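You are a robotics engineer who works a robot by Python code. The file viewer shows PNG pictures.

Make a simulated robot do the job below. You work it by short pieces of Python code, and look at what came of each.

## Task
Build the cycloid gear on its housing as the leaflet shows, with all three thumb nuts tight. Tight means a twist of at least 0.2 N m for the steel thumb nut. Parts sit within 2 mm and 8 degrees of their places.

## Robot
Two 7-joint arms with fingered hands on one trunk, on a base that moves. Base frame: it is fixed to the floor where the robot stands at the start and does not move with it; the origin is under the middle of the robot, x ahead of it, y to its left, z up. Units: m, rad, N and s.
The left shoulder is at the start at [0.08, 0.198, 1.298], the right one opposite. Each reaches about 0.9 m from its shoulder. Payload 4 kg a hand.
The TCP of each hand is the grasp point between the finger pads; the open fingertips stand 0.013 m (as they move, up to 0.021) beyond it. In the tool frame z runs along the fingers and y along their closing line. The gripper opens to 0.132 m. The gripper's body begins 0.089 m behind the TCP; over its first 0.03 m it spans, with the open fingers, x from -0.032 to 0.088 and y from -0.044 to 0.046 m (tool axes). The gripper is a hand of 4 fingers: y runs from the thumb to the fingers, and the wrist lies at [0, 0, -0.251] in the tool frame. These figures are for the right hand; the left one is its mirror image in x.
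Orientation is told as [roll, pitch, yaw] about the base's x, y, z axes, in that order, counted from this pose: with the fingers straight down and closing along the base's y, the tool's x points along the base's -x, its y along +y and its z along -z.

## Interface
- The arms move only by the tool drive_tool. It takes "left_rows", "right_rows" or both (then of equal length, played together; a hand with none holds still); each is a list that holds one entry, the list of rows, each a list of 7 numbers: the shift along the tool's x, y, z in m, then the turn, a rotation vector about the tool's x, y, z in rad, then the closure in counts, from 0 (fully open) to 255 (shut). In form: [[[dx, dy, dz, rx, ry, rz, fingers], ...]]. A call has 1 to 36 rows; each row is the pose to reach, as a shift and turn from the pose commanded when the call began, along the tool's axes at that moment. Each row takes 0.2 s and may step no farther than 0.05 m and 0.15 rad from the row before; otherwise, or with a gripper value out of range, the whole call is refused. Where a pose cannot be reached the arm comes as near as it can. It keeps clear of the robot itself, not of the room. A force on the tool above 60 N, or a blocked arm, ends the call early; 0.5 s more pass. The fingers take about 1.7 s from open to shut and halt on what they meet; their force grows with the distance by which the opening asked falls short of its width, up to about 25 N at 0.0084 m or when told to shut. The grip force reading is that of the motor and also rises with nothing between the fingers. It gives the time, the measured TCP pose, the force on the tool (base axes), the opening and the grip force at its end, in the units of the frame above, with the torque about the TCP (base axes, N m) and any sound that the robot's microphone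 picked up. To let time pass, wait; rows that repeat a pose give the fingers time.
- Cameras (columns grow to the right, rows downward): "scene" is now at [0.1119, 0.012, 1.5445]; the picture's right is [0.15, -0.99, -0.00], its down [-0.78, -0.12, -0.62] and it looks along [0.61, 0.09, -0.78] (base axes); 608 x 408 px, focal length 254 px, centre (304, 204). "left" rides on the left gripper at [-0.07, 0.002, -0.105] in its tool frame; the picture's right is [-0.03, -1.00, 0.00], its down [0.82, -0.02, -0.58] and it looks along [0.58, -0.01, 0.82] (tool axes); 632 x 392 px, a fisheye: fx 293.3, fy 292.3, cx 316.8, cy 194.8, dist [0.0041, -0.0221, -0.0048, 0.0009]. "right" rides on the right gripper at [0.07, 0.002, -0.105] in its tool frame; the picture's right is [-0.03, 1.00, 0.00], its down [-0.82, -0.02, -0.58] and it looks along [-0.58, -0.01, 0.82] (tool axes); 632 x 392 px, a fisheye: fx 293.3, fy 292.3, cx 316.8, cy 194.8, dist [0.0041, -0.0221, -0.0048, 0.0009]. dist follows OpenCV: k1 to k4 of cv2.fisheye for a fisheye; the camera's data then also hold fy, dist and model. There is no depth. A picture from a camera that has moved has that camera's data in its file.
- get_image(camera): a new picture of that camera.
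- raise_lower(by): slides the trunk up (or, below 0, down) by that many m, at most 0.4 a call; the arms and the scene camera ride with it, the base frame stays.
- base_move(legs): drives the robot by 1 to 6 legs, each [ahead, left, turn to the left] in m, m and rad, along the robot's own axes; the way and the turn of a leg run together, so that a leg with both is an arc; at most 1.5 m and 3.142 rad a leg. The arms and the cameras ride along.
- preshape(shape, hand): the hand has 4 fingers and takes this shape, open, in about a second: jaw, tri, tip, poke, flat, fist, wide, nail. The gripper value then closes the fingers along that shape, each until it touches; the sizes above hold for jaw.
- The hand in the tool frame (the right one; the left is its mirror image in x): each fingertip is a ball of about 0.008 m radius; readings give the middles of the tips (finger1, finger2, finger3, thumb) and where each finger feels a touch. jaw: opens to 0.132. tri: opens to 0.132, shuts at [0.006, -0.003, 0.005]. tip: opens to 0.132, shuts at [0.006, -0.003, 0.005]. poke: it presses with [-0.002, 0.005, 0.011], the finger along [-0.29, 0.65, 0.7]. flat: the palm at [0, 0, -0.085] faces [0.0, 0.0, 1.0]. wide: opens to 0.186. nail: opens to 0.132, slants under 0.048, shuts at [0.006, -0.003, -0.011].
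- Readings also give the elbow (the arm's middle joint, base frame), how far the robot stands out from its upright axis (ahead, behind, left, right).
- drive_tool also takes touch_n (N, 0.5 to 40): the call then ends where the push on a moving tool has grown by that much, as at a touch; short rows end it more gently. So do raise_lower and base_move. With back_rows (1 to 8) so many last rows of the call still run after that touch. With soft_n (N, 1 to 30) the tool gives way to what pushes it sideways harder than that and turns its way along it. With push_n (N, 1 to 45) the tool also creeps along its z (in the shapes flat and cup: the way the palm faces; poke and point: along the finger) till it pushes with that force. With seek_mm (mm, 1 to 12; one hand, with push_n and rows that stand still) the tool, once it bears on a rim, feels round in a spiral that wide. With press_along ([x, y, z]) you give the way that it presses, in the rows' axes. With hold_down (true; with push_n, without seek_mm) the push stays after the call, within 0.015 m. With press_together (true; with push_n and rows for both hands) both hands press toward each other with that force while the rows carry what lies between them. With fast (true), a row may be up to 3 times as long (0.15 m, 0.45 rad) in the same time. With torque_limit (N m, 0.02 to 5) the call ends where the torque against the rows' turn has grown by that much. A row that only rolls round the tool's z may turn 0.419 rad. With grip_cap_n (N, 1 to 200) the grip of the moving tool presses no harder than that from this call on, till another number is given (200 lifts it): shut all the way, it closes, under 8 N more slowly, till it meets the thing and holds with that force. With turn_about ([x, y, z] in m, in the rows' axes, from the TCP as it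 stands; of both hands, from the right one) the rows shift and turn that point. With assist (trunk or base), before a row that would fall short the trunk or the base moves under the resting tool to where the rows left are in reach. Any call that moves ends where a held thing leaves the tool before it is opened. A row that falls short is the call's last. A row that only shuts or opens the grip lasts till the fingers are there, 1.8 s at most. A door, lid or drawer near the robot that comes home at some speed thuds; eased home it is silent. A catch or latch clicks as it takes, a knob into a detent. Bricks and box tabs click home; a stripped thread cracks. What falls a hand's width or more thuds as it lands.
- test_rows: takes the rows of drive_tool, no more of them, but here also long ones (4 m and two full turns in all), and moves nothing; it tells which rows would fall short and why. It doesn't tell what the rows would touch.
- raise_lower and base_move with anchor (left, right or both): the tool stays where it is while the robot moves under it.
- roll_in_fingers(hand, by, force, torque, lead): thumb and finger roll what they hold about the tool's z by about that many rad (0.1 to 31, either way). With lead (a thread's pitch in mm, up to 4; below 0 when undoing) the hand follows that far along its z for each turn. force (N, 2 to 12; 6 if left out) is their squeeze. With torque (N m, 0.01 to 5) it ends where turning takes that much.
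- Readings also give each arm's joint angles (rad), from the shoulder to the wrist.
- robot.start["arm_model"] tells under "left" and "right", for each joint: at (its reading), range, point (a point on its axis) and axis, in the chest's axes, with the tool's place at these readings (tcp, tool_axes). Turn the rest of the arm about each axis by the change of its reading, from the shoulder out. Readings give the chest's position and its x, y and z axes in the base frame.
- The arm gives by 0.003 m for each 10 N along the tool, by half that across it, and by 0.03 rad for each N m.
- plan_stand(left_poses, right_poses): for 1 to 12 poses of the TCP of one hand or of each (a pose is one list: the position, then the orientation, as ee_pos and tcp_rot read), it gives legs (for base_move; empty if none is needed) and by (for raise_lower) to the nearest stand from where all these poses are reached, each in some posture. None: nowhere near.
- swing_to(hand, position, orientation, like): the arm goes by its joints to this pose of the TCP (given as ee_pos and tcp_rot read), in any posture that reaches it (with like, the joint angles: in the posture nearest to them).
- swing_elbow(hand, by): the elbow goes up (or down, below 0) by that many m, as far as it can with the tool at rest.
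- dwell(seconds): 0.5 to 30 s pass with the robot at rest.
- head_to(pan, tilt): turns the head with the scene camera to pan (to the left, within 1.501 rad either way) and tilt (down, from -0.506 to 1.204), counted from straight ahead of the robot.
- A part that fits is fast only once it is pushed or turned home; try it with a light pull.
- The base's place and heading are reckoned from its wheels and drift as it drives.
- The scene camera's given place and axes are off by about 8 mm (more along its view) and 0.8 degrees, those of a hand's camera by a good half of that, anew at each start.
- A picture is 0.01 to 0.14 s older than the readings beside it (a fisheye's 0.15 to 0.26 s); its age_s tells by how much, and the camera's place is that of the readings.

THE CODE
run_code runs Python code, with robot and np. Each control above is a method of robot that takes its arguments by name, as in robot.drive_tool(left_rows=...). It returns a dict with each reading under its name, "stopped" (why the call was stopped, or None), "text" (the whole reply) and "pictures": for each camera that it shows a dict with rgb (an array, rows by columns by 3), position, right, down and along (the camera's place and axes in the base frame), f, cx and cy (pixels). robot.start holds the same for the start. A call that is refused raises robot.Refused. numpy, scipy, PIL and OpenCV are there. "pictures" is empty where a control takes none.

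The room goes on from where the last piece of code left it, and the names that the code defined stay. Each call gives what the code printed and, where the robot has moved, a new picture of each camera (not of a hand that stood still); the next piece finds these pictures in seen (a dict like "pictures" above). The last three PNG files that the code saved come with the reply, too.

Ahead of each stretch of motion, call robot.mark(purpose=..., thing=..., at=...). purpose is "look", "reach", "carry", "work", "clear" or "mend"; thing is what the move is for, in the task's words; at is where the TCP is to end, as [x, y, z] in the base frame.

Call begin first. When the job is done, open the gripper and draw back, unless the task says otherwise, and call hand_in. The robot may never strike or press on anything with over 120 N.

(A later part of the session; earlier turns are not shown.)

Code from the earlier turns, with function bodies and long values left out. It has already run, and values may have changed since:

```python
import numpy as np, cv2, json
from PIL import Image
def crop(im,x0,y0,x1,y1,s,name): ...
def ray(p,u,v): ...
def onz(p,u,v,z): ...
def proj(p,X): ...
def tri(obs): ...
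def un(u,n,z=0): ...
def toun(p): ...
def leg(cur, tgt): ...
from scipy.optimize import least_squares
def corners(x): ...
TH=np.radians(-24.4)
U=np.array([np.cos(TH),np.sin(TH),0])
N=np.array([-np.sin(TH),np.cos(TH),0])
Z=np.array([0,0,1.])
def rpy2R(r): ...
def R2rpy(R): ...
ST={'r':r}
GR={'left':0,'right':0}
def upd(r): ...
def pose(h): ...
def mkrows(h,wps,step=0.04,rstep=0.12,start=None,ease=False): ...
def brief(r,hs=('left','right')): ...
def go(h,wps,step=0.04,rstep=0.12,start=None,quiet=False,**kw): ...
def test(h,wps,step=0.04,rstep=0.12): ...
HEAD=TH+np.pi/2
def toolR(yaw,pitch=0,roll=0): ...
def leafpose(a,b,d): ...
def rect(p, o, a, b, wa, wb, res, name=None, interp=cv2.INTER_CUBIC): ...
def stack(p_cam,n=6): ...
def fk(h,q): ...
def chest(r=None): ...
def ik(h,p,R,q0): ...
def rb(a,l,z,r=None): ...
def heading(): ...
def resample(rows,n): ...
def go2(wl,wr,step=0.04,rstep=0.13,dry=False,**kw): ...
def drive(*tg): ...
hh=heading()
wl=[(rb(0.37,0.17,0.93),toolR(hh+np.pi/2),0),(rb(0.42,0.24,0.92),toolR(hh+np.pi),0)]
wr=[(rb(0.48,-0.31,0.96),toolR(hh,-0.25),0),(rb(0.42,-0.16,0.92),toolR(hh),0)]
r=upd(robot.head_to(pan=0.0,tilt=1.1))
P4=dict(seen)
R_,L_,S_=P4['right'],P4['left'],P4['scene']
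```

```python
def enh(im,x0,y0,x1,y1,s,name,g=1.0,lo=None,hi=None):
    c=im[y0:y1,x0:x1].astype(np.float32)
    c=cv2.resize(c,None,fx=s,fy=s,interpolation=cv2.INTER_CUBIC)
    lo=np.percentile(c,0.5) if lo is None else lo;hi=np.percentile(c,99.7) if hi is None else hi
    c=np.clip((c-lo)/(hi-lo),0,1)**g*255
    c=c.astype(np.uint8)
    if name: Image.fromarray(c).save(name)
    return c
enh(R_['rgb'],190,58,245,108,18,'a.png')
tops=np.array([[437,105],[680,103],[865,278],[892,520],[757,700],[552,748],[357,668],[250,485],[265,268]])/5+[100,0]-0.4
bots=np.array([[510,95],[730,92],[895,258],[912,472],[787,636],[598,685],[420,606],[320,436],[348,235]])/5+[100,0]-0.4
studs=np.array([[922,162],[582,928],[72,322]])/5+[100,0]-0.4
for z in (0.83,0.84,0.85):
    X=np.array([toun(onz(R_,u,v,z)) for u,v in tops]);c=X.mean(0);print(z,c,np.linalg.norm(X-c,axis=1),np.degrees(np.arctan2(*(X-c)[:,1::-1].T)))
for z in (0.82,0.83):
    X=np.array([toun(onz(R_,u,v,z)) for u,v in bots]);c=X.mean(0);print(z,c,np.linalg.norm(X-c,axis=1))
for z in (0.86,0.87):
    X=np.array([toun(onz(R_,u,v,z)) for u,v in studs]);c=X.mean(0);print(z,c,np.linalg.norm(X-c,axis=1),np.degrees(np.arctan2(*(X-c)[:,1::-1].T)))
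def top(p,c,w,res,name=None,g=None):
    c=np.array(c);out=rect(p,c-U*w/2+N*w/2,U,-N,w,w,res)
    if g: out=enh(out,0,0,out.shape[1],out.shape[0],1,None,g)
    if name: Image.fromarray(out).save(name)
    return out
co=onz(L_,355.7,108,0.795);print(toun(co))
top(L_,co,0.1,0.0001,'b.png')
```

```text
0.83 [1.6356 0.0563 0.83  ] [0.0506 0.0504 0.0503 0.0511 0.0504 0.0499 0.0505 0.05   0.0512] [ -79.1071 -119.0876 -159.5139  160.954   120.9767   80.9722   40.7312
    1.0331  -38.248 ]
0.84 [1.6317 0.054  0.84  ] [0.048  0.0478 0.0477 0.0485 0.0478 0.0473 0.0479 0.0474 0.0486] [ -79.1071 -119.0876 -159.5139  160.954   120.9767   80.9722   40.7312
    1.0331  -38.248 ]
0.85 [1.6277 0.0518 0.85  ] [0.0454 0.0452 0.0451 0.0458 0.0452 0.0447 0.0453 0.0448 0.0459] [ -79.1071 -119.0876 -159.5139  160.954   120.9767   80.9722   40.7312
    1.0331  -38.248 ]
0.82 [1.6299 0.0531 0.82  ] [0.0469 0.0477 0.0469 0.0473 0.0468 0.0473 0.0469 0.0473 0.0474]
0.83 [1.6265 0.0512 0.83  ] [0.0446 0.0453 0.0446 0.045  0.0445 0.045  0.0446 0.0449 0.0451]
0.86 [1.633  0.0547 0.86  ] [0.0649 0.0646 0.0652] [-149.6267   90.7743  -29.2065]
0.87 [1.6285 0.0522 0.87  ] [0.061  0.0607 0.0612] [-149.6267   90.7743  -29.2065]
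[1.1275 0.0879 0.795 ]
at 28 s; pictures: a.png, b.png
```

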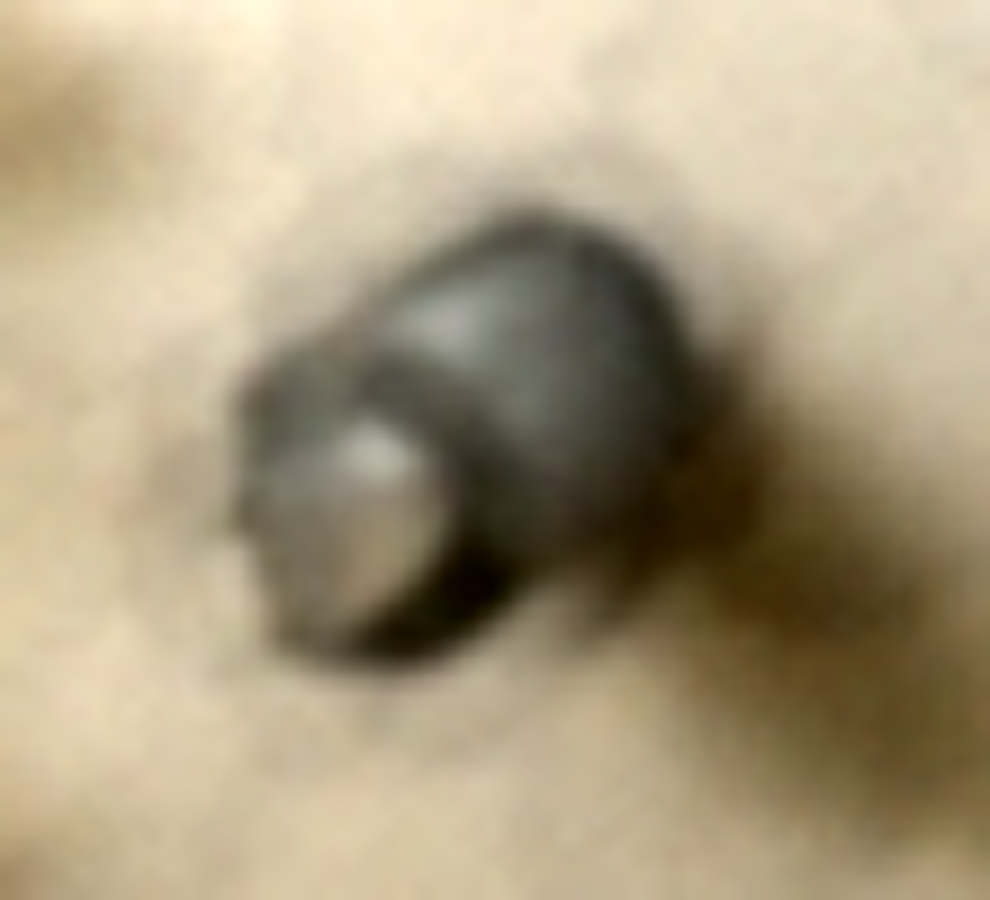

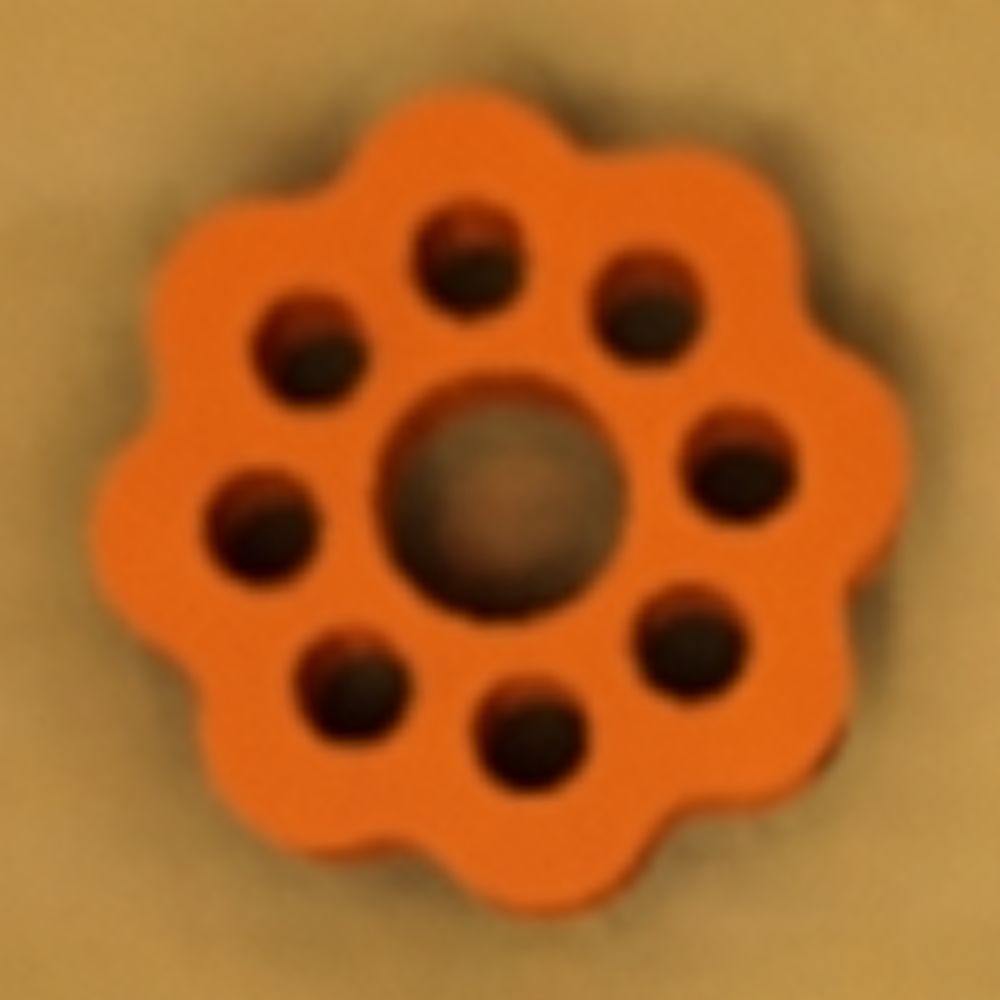

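```python
ZT=0.787
for u,v in [(122,0),(133,80),(146,130),(0,165)]: print(toun(onz(R_,u,v,ZT+0.002)))
px=np.array([[418.5,271],[551,270.5],[629,180],[443.5,179.3]])
def corners(x):
    o=np.array([x[0],x[1],ZT]);a=np.array([np.cos(x[2]),np.sin(x[2]),0]);b=np.array([-np.sin(x[2]),np.cos(x[2]),0])*np.sin(x[3])+np.array([0,0,np.cos(x[3])])
    return np.array([o,o+a*x[4],o+a*x[4]+b*x[5],o+b*x[5]])
s=least_squares(lambda x:(proj(S_,corners(x))-px)[[0,1,3]].ravel(),[1.55,-0.74,TH,0.5,0.44,0.3]);print(s.x,s.fun,[toun(c) for c in corners(s.x)])
print(toun(onz(S_,323.5,210,0.795)),toun(onz(R_,423.3,124.7,0.795)))
print(r['text'])
```

```text
[ 1.7274 -0.0323  0.789 ]
[1.7272 0.0473 0.789 ]
[1.7258 0.0989 0.789 ]
[2.0932 0.1055 0.789 ]
[ 1.5574 -0.7858 -0.4154  0.6166  0.3954  0.2935] [ 0.  0.  0.  0. -0. -0.] [array([ 1.7429, -0.0723,  0.787 ]), array([ 2.1383, -0.0681,  0.787 ]), array([2.1365, 0.1016, 1.0265]), array([1.7411, 0.0974, 1.0265])]
[1.4649 0.1234 0.795 ] [1.4693 0.1028 0.795 ]
time: 28.3
left_ee_pos: [1.0893, -0.4033, 0.9188]
left_tcp_rot: [0.001, 0.0, -1.996]
left_force: [-0.6, 0.2, 0.6]
left_ft_torque: [-0.01, -0.01, 0.0]
left_width: 0.132
left_grip_force: 0.0
left_shape: jaw
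left_fingertips: [[-0.0185, 0.074, 0.005], [0.0177, 0.0742, 0.0052], [0.0178, -0.0743, 0.0051], [-0.0179, -0.0734, 0.0052]]
left_joint angles: [0.131, -0.499, 1.201, 1.335, 1.934, 2.768, 0.227]
left_elbow: [1.0062, -0.6806, 1.0664]
right_ee_pos: [1.4535, -0.5683, 0.9188]
right_tcp_rot: [0.0, 0.003, 1.146]
right_force: [-0.6, -0.1, -0.8]
right_ft_torque: [-0.03, 0.0, 0.02]
right_width: 0.132
right_grip_force: 0.0
right_shape: jaw
right_fingertips: [[0.0178, 0.0739, 0.0051], [-0.0181, 0.0741, 0.005], [-0.018, -0.0736, 0.0053], [0.0177, -0.0744, 0.0052]]
right_joint angles: [-0.117, -0.538, 1.262, 1.293, 1.983, 2.712, 0.532]
right_elbow: [1.3676, -0.8448, 1.0677]
trunk travel left (down, up): [-0.729, 0.111]
robot x, y, heading: [1.1332, -0.888, 1.152]
stands out: [0.483, 0.275, 0.326, 0.275]
chest position: [1.1377, -0.8874, 1.3192]
chest axes: [[0.4085, 0.9128, -0.0016], [-0.9128, 0.4085, -0.0002], [0.0005, 0.0016, 1.0]]
head pan, tilt: [0.002, 1.1]
at 28 s; pictures: none, as the robot has not moved
```

```python
def cnt(w): return float(np.clip(round(255*(1-w/0.132)),0,255))
robot.mark(purpose="look",thing="shaft of the housing",at=list(un(1.622,0.095,0.908)))
r=go('right',[(un(1.622,0.095,0.908),toolR(HEAD+0.25),cnt(0.1))],step=0.025)
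def shot(c):
    p=robot.get_image(camera=c)['pictures'][c];p['tcp']=pose(c) if c!='scene' else None;p['hand']=c;return p
H2=shot('right')
print(proj(H2,un(1.623,0.049,0.862)))
u0,v0=proj(H2,un(1.623,0.049,0.858))[0].astype(int)
enh(H2['rgb'],u0-28,v0-28,u0+28,v0+28,16,'a.png')
crop(H2['rgb'],u0-130,0,u0+130,v0+120,5,'b.png');print(u0-130)
```

```text
t 29.3 stopped None
  right pos [1.5187, -0.5831, 0.9076] un [1.6239 0.0964 0.9076] rot [0.002, 0.004, 1.397] F [0.4, 0.1, 0.4] T [0.02, 0.02, 0.01] w 0.1072 gf 0.7
  > right joints allow a turn about the tool's z of: [2.967, -3.316]
[[339.3141  64.1613]]
208
at 29 s; pictures: scene, right, a.png, b.png
```

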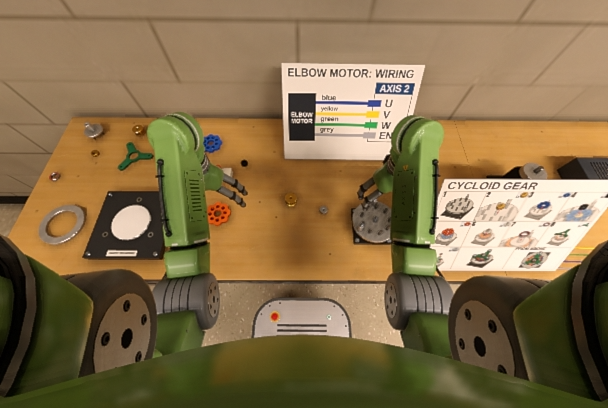

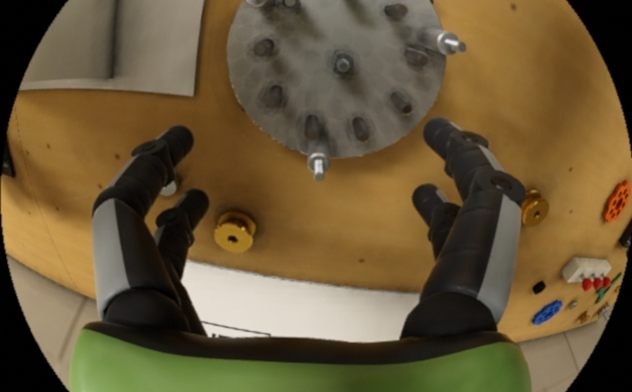

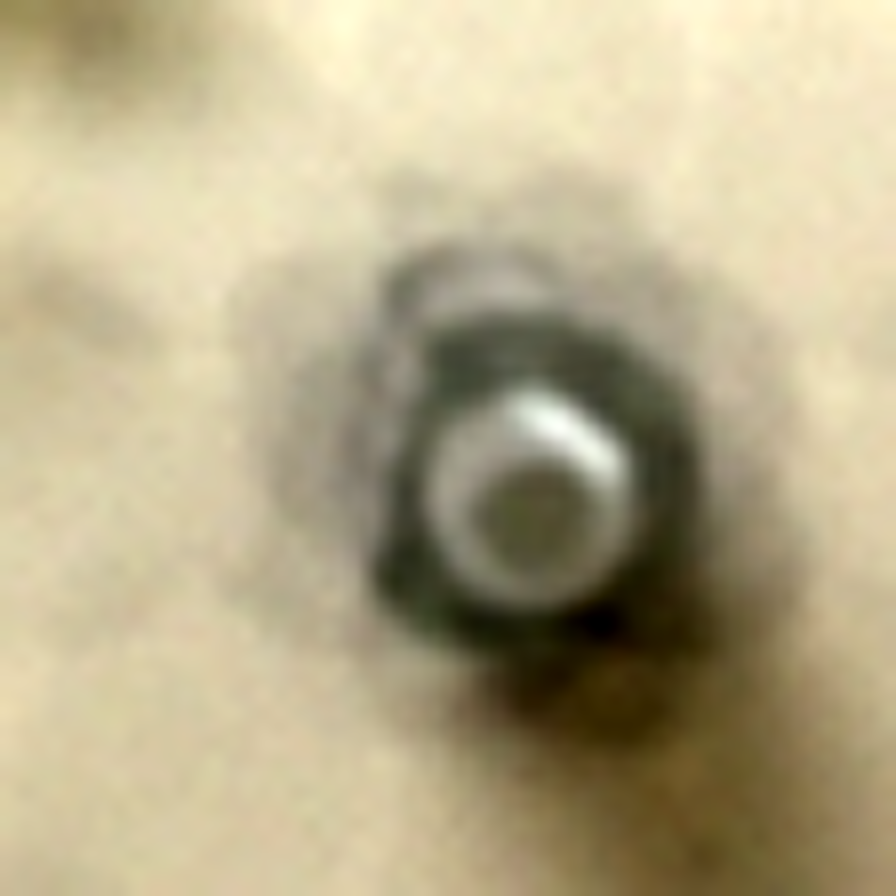

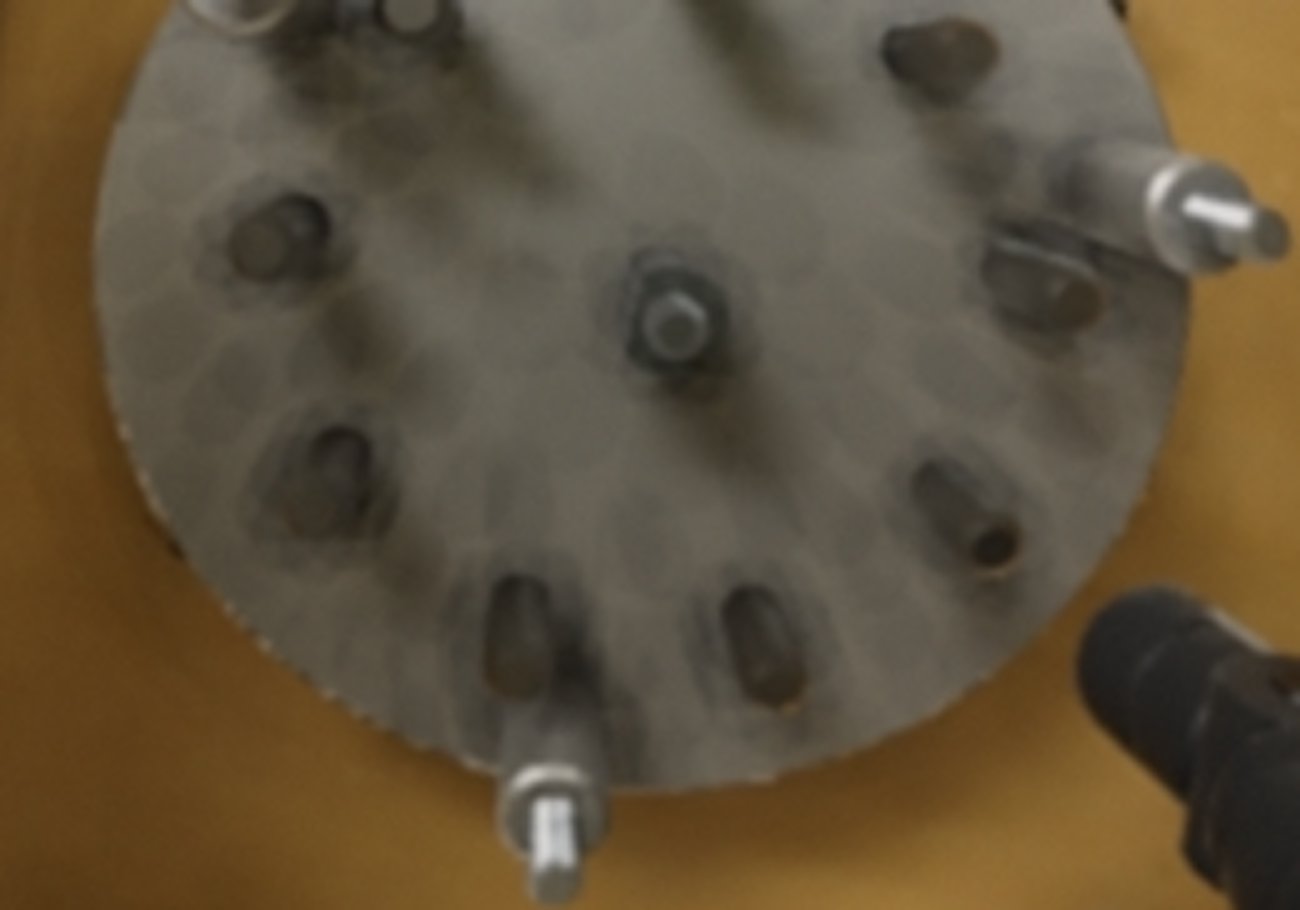

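```python
H1=R_
x0=208
def q2(x,y): return (x/5+x0-0.4,y/5-0.4)
pairs={'stud90':(studs[1],q2(556,884)),'stud210':(studs[0],q2(1270,238)),'pin160':(tops[3],q2(993,545)),'pin120':(tops[4],q2(778,684)),'pin200':(tops[2],q2(1078,303)),'pin0':(tops[7],q2(260,250)),'pin320':(tops[8],q2(412,8))}
for k,(a,b) in pairs.items():
    X,e=tri([(H1,*a),(H2,*b)]);print(k,toun(X),e)
pil2=(u0-28+532/16-0.47,v0-28+518/16-0.47)
pil1=(190+325/18-0.47,58+560/18-0.47)
X,e=tri([(H1,*pil1),(H2,*pil2)]);print('pilot',toun(X),e)
a=onz(H2,u0-28+437/16-.47,v0-28+345/16-.47,0.862);b=onz(H2,u0-28+376/16-.47,v0-28+580/16-.47,0.862);d=toun(b-a);print(d,np.degrees(np.arctan2(d[1],d[0]))-90)
top(H2,onz(H2,u0-28+527/16-.47,v0-28+485/16-.47,0.862),0.024,0.000025,'a.png',g=1)
top(H2,un(1.623,0.049,0.842),0.16,0.00016,'b.png',g=1)
```

```text
stud90 [1.6211 0.1034 0.8847] [2.5405964867902733e-05, 2.5405964867956936e-05]
stud210 [1.5742 0.0204 0.8856] [0.00015190644826595492, 0.00015190644826575057]
pin160 [1.5822 0.0623 0.8649] [4.119368286454648e-05, 4.119368286448089e-05]
pin120 [1.6005 0.084  0.8653] [0.00014041393301118628, 0.00014041393301130923]
pin200 [1.5829 0.0338 0.8669] [1.2863721483798908e-05, 1.2863721483979316e-05]
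pin0 [1.6638 0.0495 0.8635] [8.154989994850446e-05, 8.154989994843759e-05]
pin320 [1.6536 0.0223 0.8671] [9.374520688433736e-05, 9.374520688427129e-05]
pilot [1.6216 0.049  0.8673] [0.00027157514424804404, 0.00027157514424839326]
[-0.      0.0081  0.    ] 0.08868195017583957
at 29 s; pictures: a.png, b.png
```

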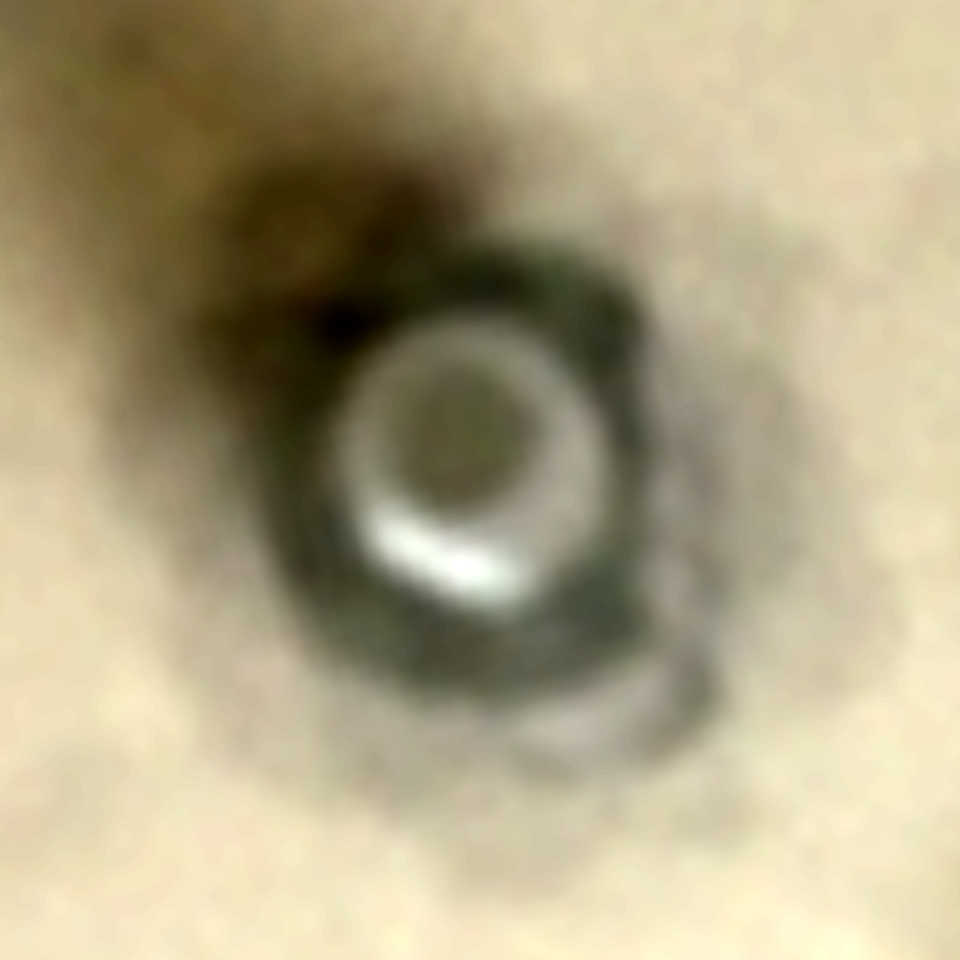

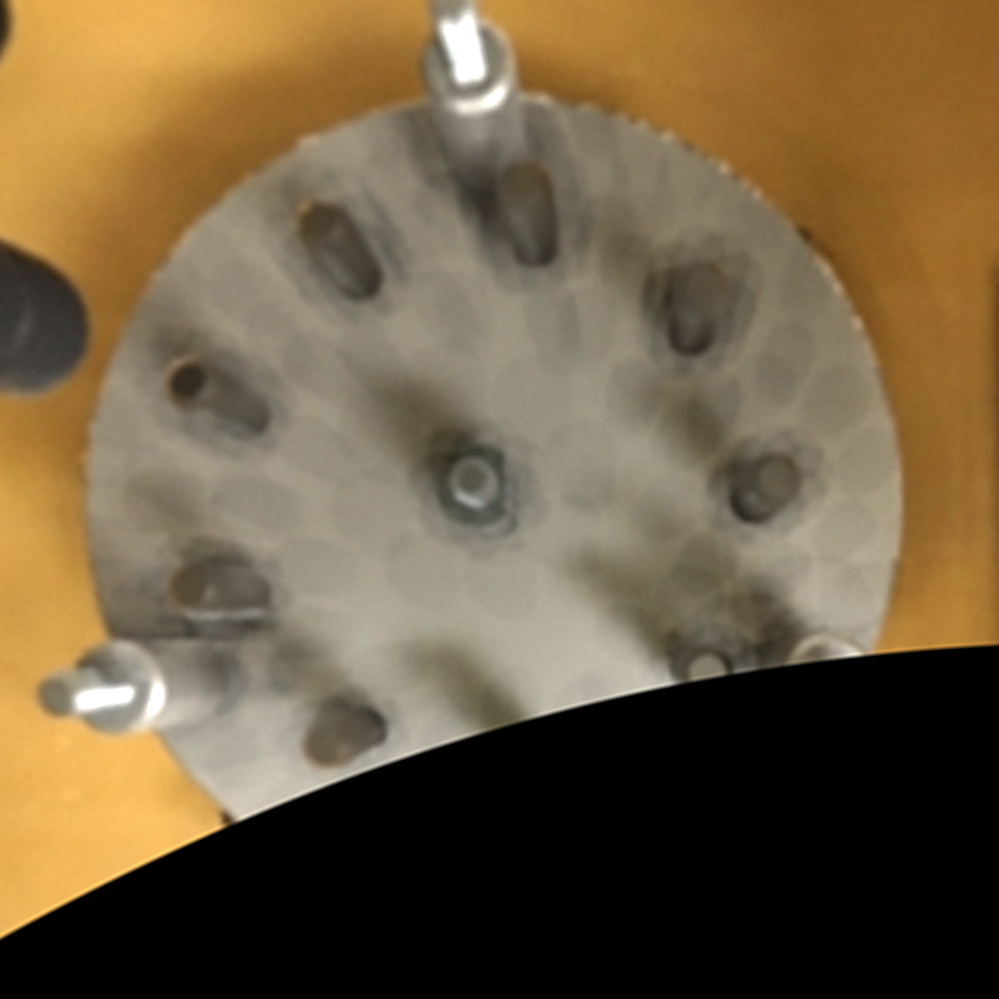

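```python
for k,(a,b,h) in dict(ecc=((583.5,259.5),(95,153.5),0.006),spider=((544,263),(133,156.5),0.005),carrier=((570,293),(93.5,131.5),0.02),bearing=((627,216),(55,177),0.006),blue=((384,303),(211,143.5),0.008),black=((288.3,266.3),(244.3,163.3),0.006),knob1=((519,305),(140,130),0.015)).items():
    print(k,toun(onz(L_,*a,ZT+h)),toun(onz(S_,*b,ZT+h)))
print('edge',toun(onz(S_,300,281,ZT)),toun(onz(S_,60,281,ZT)),'back',toun(onz(S_,73,118,ZT)))
print('basefront',toun(onz(S_,303,298,0.25)), 'wire',toun(onz(S_,284,159,ZT)),toun(onz(R_,425,274,ZT)))
print('rack',toun(onz(L_,319,221,ZT)),toun(onz(L_,356,270,ZT+0.055)))
print('plate',toun(onz(L_,497,193,ZT+0.01)),toun(onz(L_,606,194,ZT+0.01)))
q=robot.plan_stand(left_poses=[list(un(0.63,0.33,0.79))+[0,0,HEAD-np.pi]],right_poses=[list(un(1.055,0.367,0.79))+[0,0,HEAD]]);print(q['text'])
```

```text
ecc [0.6494 0.3136 0.793 ] [0.6196 0.3522 0.793 ]
spider [0.785  0.3037 0.792 ] [0.7648 0.3401 0.792 ]
carrier [0.6262 0.403  0.807 ] [0.5881 0.4467 0.807 ]
bearing [0.5506 0.2114 0.793 ] [0.5174 0.2476 0.793 ]
blue [1.0567 0.3618 0.795 ] [1.0448 0.401  0.795 ]
black [1.1883 0.2835 0.793 ] [1.1814 0.3114 0.793 ]
knob1 [0.7836 0.4067 0.802 ] [0.7605 0.4602 0.802 ]
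edge [ 1.3903 -0.1036  0.787 ] [ 0.688  -0.1083  0.787 ] back [0.4549 0.5367 0.787 ]
basefront [ 1.3972 -0.0882  0.25  ] wire [1.3248 0.3363 0.787 ] [1.4214 0.3145 0.787 ]
rack [1.1535 0.2153 0.787 ] [1.1177 0.2302 0.842 ]
plate [0.9617 0.1665 0.797 ] [0.7181 0.1607 0.797 ]
legs: [[0.225, 0.3, 0.0]]
by: -0.1
at 29 s; pictures: scene
```

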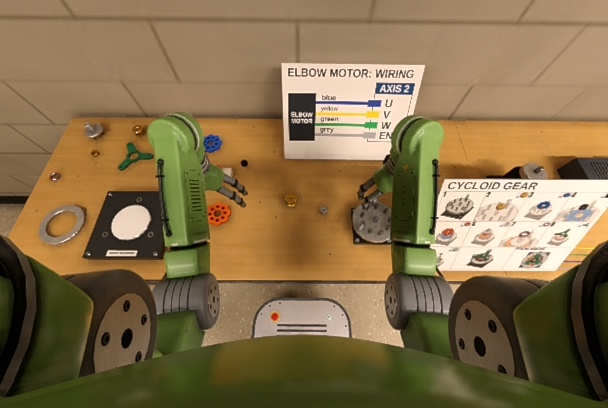

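```python
def height(p,bot,topp,z0):
    B=onz(p,*bot,z0);o,d=ray(p,*topp);t=np.linalg.norm((B-o)[:2])/np.linalg.norm(d[:2]);return o[2]+d[2]*t-z0
f=lambda x,y:(260+x/7-.43,240+y/7-.43)
print(height(L_,f(880,324),f(880,362),ZT), height(L_,f(870,462),f(872,500),ZT))
B=onz(L_,*f(196,120),ZT);o,d=ray(L_,*f(200,251));t=(np.linalg.norm((B-o)[:2])+0.024)/np.linalg.norm(d[:2]);print(o[2]+d[2]*t-ZT)
print(np.linalg.norm(onz(L_,*f(126,190),ZT+.005)-onz(L_,*f(269,190),ZT+.005)))
enh(R_['rgb'],400,102,446,148,18,'a.png')
robot.mark(purpose="reach",thing="brass eccentric",at=list(un(0.66,0.2,0.92)))
r=drive((0.90,-0.22))
```

```text
0.008962651271609556 0.009631109484311784
0.009428146077593902
0.024910479900280506
base [ 0.9117 -0.2185  0.    ] 0.0030640106917196874
t 32.6 stopped None
  left pos [0.6911, -0.0927, 0.9203] un [0.6677 0.2011 0.9203] rot [0.001, 0.002, -1.998] F [1.4, -0.3, 0.5] T [0.0, -0.01, 0.01] w 0.132 gf 0.1
  right pos [1.1178, -0.274, 0.9093] un [1.1312 0.2122 0.9093] rot [-0.002, 0.003, 1.39] F [-0.3, 0.1, -0.1] T [-0.04, 0.03, -0.03] w 0.0975 gf 0.0
at 33 s; pictures: scene, right, left, a.png
```

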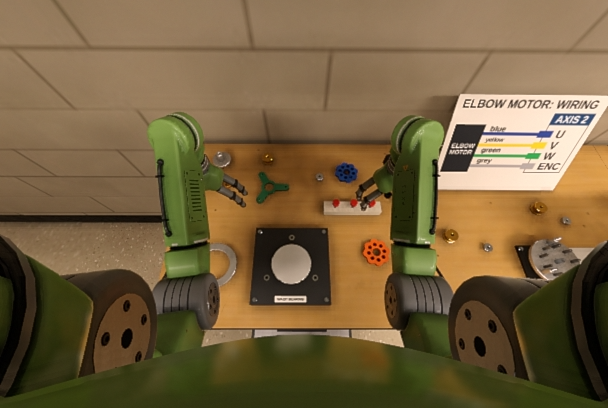

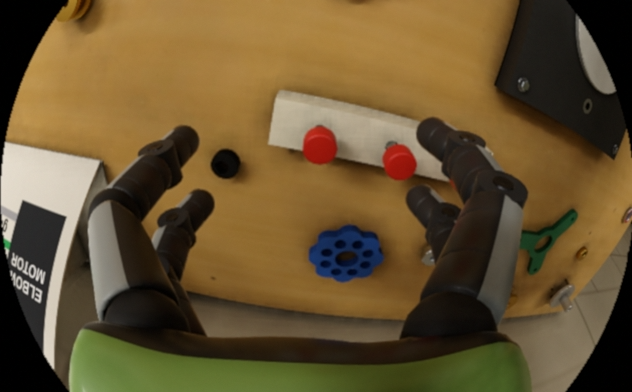

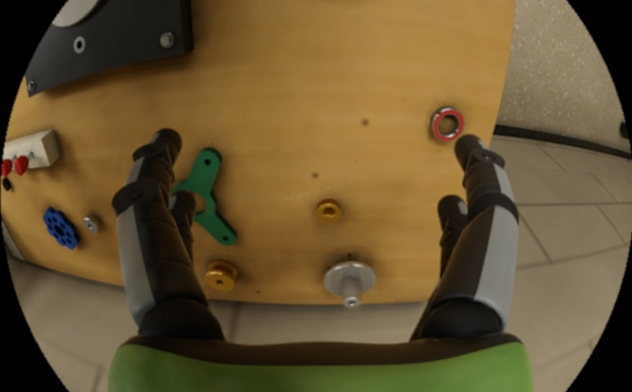

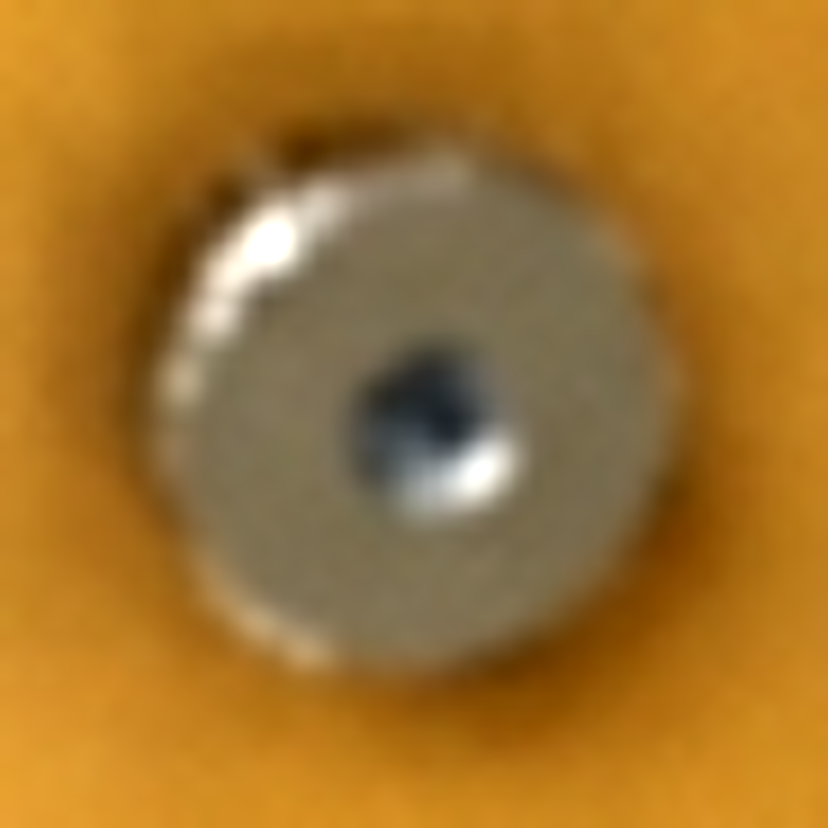

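```python
L5=shot('left');R5=shot('right')
e0=onz(L5,328.5,211,ZT+0.009);print('ecc',toun(e0))
top(L5,e0,0.05,0.00005,'a.png',g=1)
b0=onz(R5,346,256.5,ZT+0.009);print('blue',toun(b0),toun(onz(L5,60,229,ZT+0.009)))
top(R5,b0,0.12,0.00012,'b.png',g=0.7)
k0=onz(R5,226.5,165.5,ZT+0.009);print('black',toun(k0))
a=top(R5,k0,0.04,0.00005);enh(a,0,0,800,800,1,'c.png',g=0.6,lo=0,hi=50)
```

```text
ecc [0.6536 0.3132 0.796 ]
blue [1.0661 0.3663 0.796 ] [1.0582 0.3673 0.796 ]
black [1.1983 0.2805 0.796 ]
at 33 s; pictures: a.png, b.png, c.png
```

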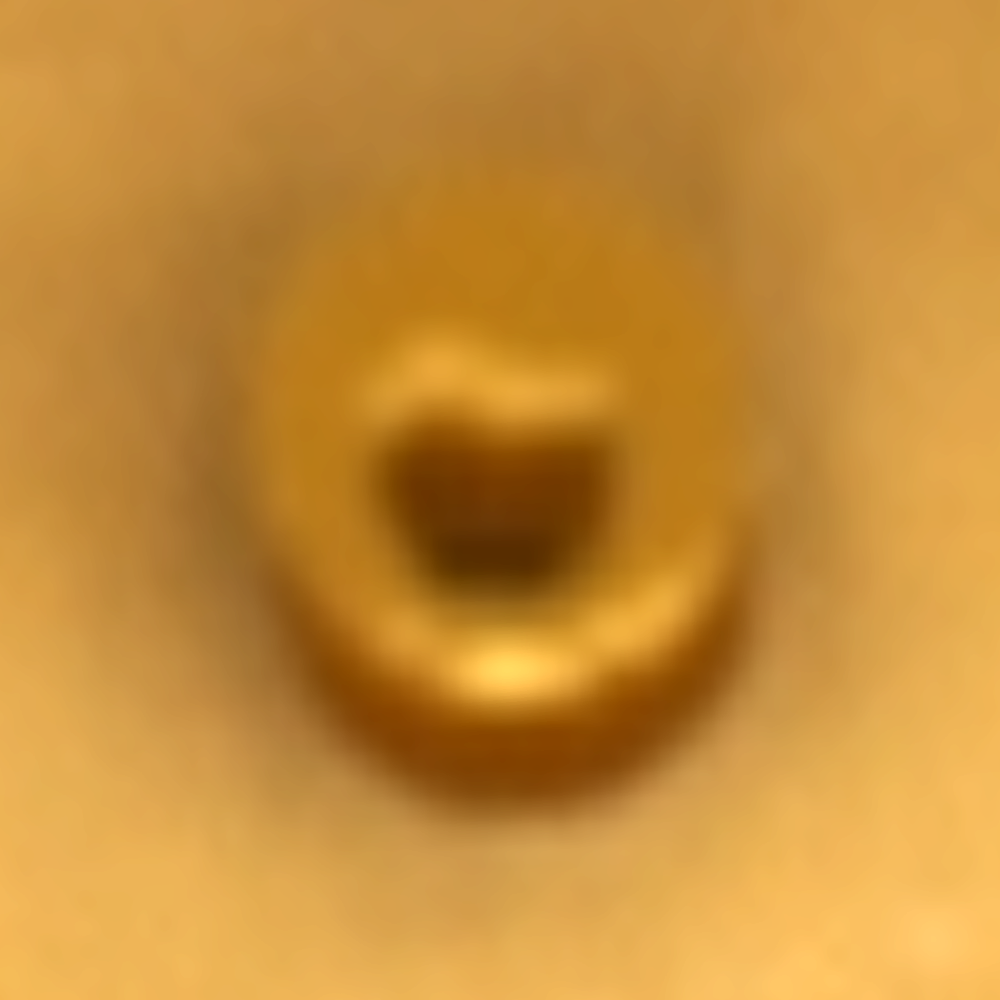

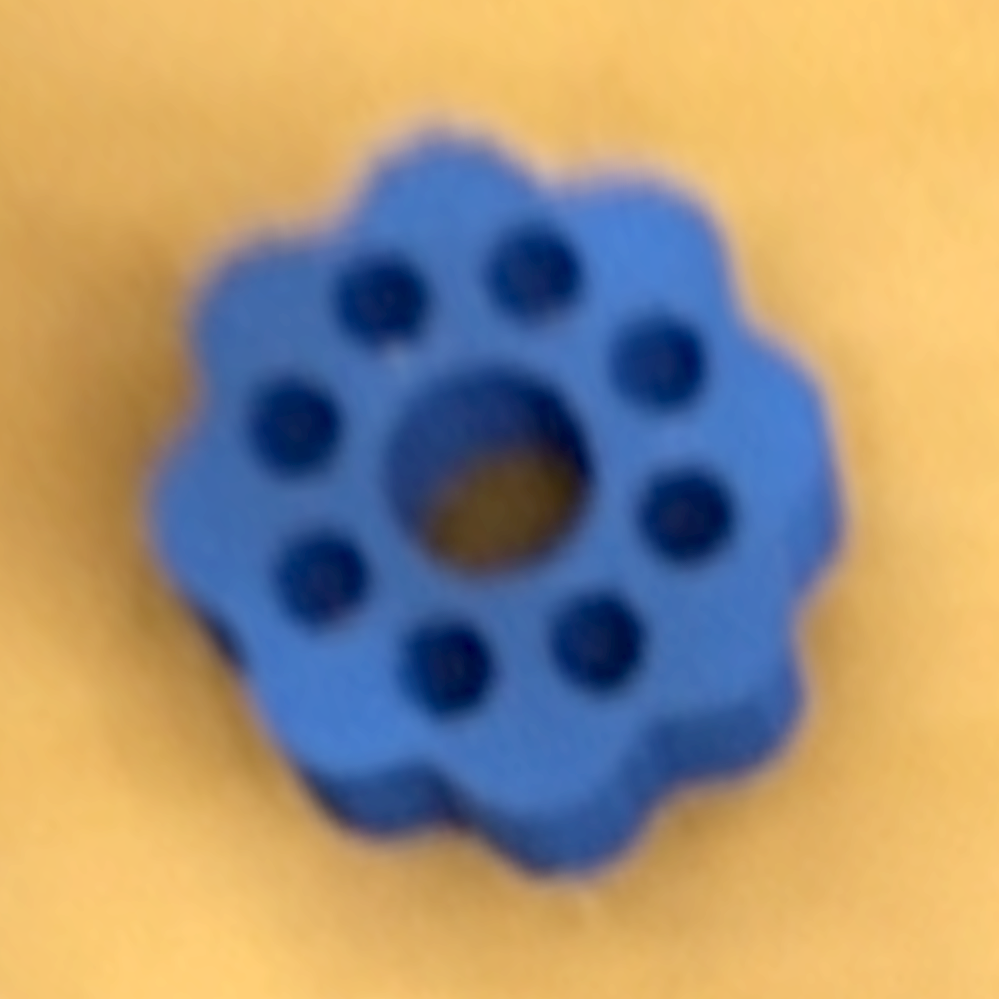

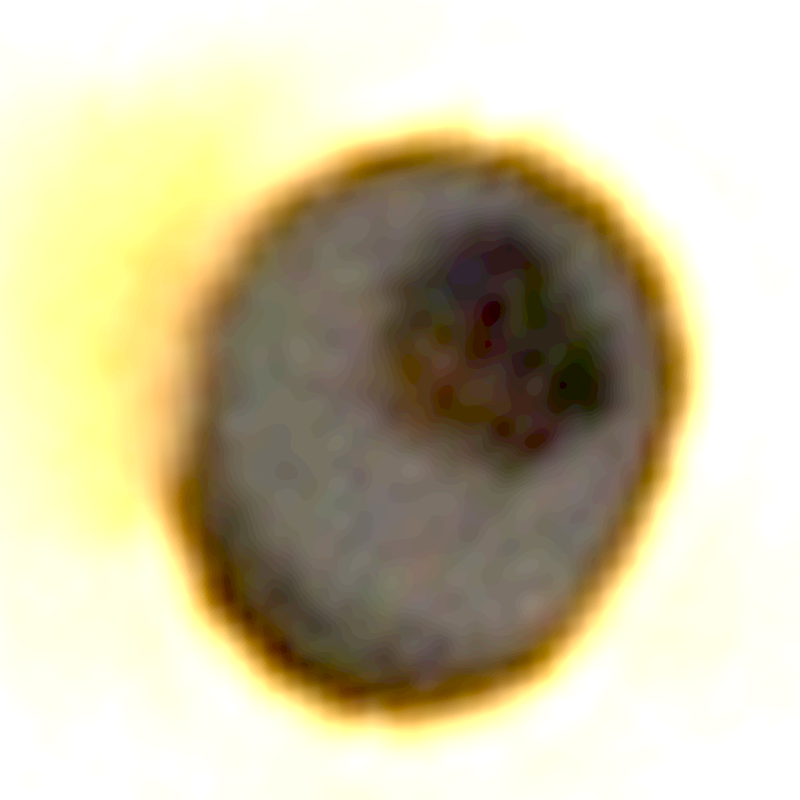

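```python
e0=onz(L5,328.5,211,ZT+0.009)+N*0.0035
b0=b0+U*(-0.001)+N*0.0036
robot.mark(purpose="reach",thing="brass eccentric and blue disc",at=list(e0+Z*0.05))
r=upd(robot.preshape(shape='tri',hand='left'));GR['left']=0
print(r['left_fingertips'],r['left_width'])
yl=HEAD+np.pi+np.radians(85); yr=HEAD-0.222
wl=[(np.r_[e0[:2],ZT+0.075],toolR(yl),cnt(0.05))]
wr=[(np.r_[b0[:2],ZT+0.075],toolR(yr),cnt(0.112))]
go2(wl,wr,dry=True)
```

```text
[[-0.0185, 0.074, 0.005], [0.0177, 0.0742, 0.0052], [0.0178, -0.0743, 0.0051], [-0.0179, -0.0734, 0.0052]] 0.132
12 every row is in reach
left fingertips at the last pose, as now bent (base frame): [[0.779, 0.074, 0.858], [0.748, 0.092, 0.858], [0.675, -0.037, 0.858], [0.706, -0.055, 0.858]]
right fingertips at the last pose, as now bent (base frame): [[1.067, -0.085, 0.855], [1.089, -0.056, 0.855], [1.181, -0.125, 0.855], [1.158, -0.153, 0.856]]
at 34 s; pictures: scene
```

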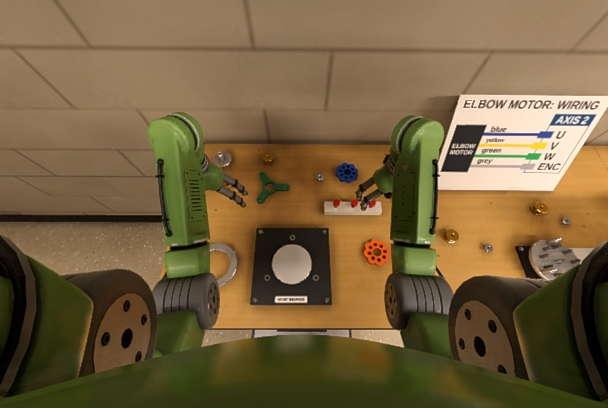

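```python
r=go2(wl,wr)
print(r['left_fingertips'],r['right_fingertips'],r['left_joint angles'],r['right_joint angles'],r['chest position'])
```

```text
t 36.5 stopped None
  left pos [0.729, 0.0191, 0.8632] un [0.656  0.3185 0.8632] rot [-0.002, -0.002, -0.516] F [-0.5, 0.2, 0.3] T [-0.02, -0.01, -0.01] w 0.0407 gf 0.0
  right pos [1.1237, -0.1056, 0.8609] un [1.067  0.368  0.8609] rot [-0.003, 0.001, 0.918] F [-0.2, -0.8, 0.4] T [0.03, -0.01, 0.04] w 0.1115 gf 0.1
  > left joints allow a turn about the tool's z of: [5.236, -1.047]
  > right joints allow a turn about the tool's z of: [1.92, -4.189]
[[-0.0184, 0.0243, 0.0027], [0.0178, 0.0241, 0.0023], [0.0183, -0.0244, 0.0028], [-0.0181, -0.0263, 0.0041]] [[0.0179, 0.0631, 0.0053], [-0.0176, 0.0625, 0.0061], [-0.0177, -0.0633, 0.0057], [0.0183, -0.064, 0.0045]] [0.12, 0.197, 0.443, 1.292, 2.155, 2.505, 1.944] [-0.077, 0.302, 0.581, 0.916, 2.327, 2.255, 1.065] [0.7378, -0.5736, 1.3194]
at 37 s; pictures: scene, right, left
```

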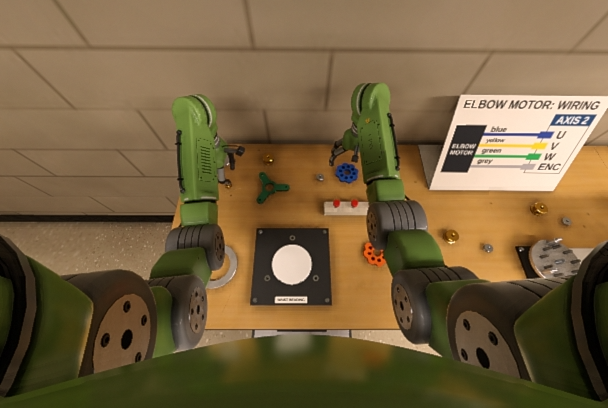

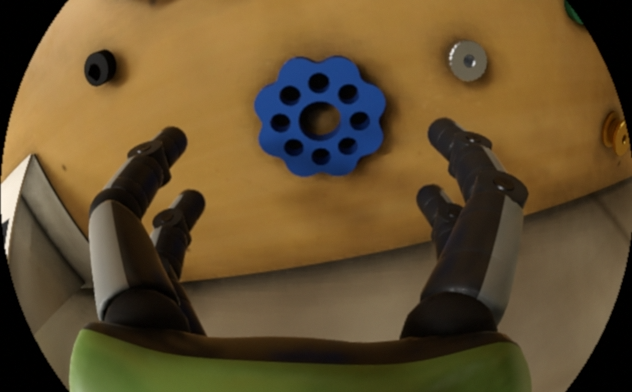

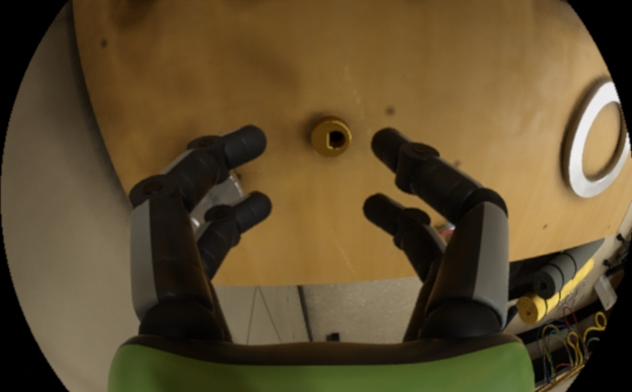

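```python
SHOTS=[]
def shot(c):
    q=robot.get_image(camera=c);p=q['pictures'][c];p['hand']=c
    if c!='scene':
        rr=q if (c+'_ee_pos') in q else ST['r']
        p['tcp']=(np.array(rr[c+'_ee_pos']),rpy2R(rr[c+'_tcp_rot']));p['tips']=np.array(rr[c+'_fingertips']);p['base']=rr['robot x, y, heading']
        p['raw']={k:np.array(p[k]) for k in('position','right','down','along')}
    SHOTS.append(p);return p
q=robot.get_image(camera='left');print(q.keys(),q['text'])
L6=shot('left');R6=shot('right')
for p in (L6,R6):
    t,R=p['tcp'];print(R.T@(p['position']-t),R.T@p['right'],R.T@p['down'],R.T@p['along'],p['tips'])
def sphere_pts(p,C,rad,n=60):
    o=np.array(p['position']);d=C-o;D=np.linalg.norm(d);d/=D
    a=np.cross(d,[0.3,0.5,0.1]);a/=np.linalg.norm(a);b=np.cross(d,a);t=np.linspace(0,2*np.pi,n)
    s=rad/D;return proj(p,o+D*(np.sqrt(1-s*s)*d+s*(np.outer(np.cos(t),a)+np.outer(np.sin(t),b))))
def overlay(p,curves,box,s,name,g=0.6,dots=False):
    x0,y0,x1,y1=box;c=enh(p['rgb'],x0,y0,x1,y1,s,None,g,0,None).copy()
    for i,cv in enumerate(curves):
        pts=((np.array(cv)-[x0,y0]+0.5)*s-0.5)
        col=[(0,255,0),(255,0,0),(0,255,255),(255,255,0)][0]
        if dots or len(pts)==1:
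            for q in pts: cv2.circle(c,(int(round(q[0])),int(round(q[1]))),1,col,-1)
        else: cv2.polylines(c,[np.round(pts*8).astype(np.int32)],False,col,1,cv2.LINE_AA,3)
    if name: Image.fromarray(c).save(name)
    return c
def tipcurves(p): t,R=p['tcp'];return [sphere_pts(p,t+R@x,0.008) for x in p['tips']]
overlay(L6,tipcurves(L6),(200,100,440,250),5,'a.png')
overlay(R6,tipcurves(R6),(140,40,490,240),4,'b.png')
```

```text
dict_keys(['stopped', 'text', 'taken', 'pictures']) taken
[-0.0689 -0.     -0.1046] [-0.0251 -0.9997  0.0005] [ 0.8161 -0.0207 -0.5776] [ 0.5774 -0.0141  0.8163] [[-0.0184  0.0243  0.0027]
 [ 0.0178  0.0241  0.0023]
 [ 0.0183 -0.0244  0.0028]
 [-0.0181 -0.0263  0.0041]]
[ 0.0683 -0.0002 -0.1048] [-0.0256  0.9997 -0.0004] [-0.8154 -0.0211 -0.5784] [-0.5782 -0.0144  0.8158] [[ 0.0179  0.0631  0.0053]
 [-0.0176  0.0625  0.0061]
 [-0.0177 -0.0633  0.0057]
 [ 0.0183 -0.064   0.0045]]
at 37 s; pictures: a.png, b.png
```

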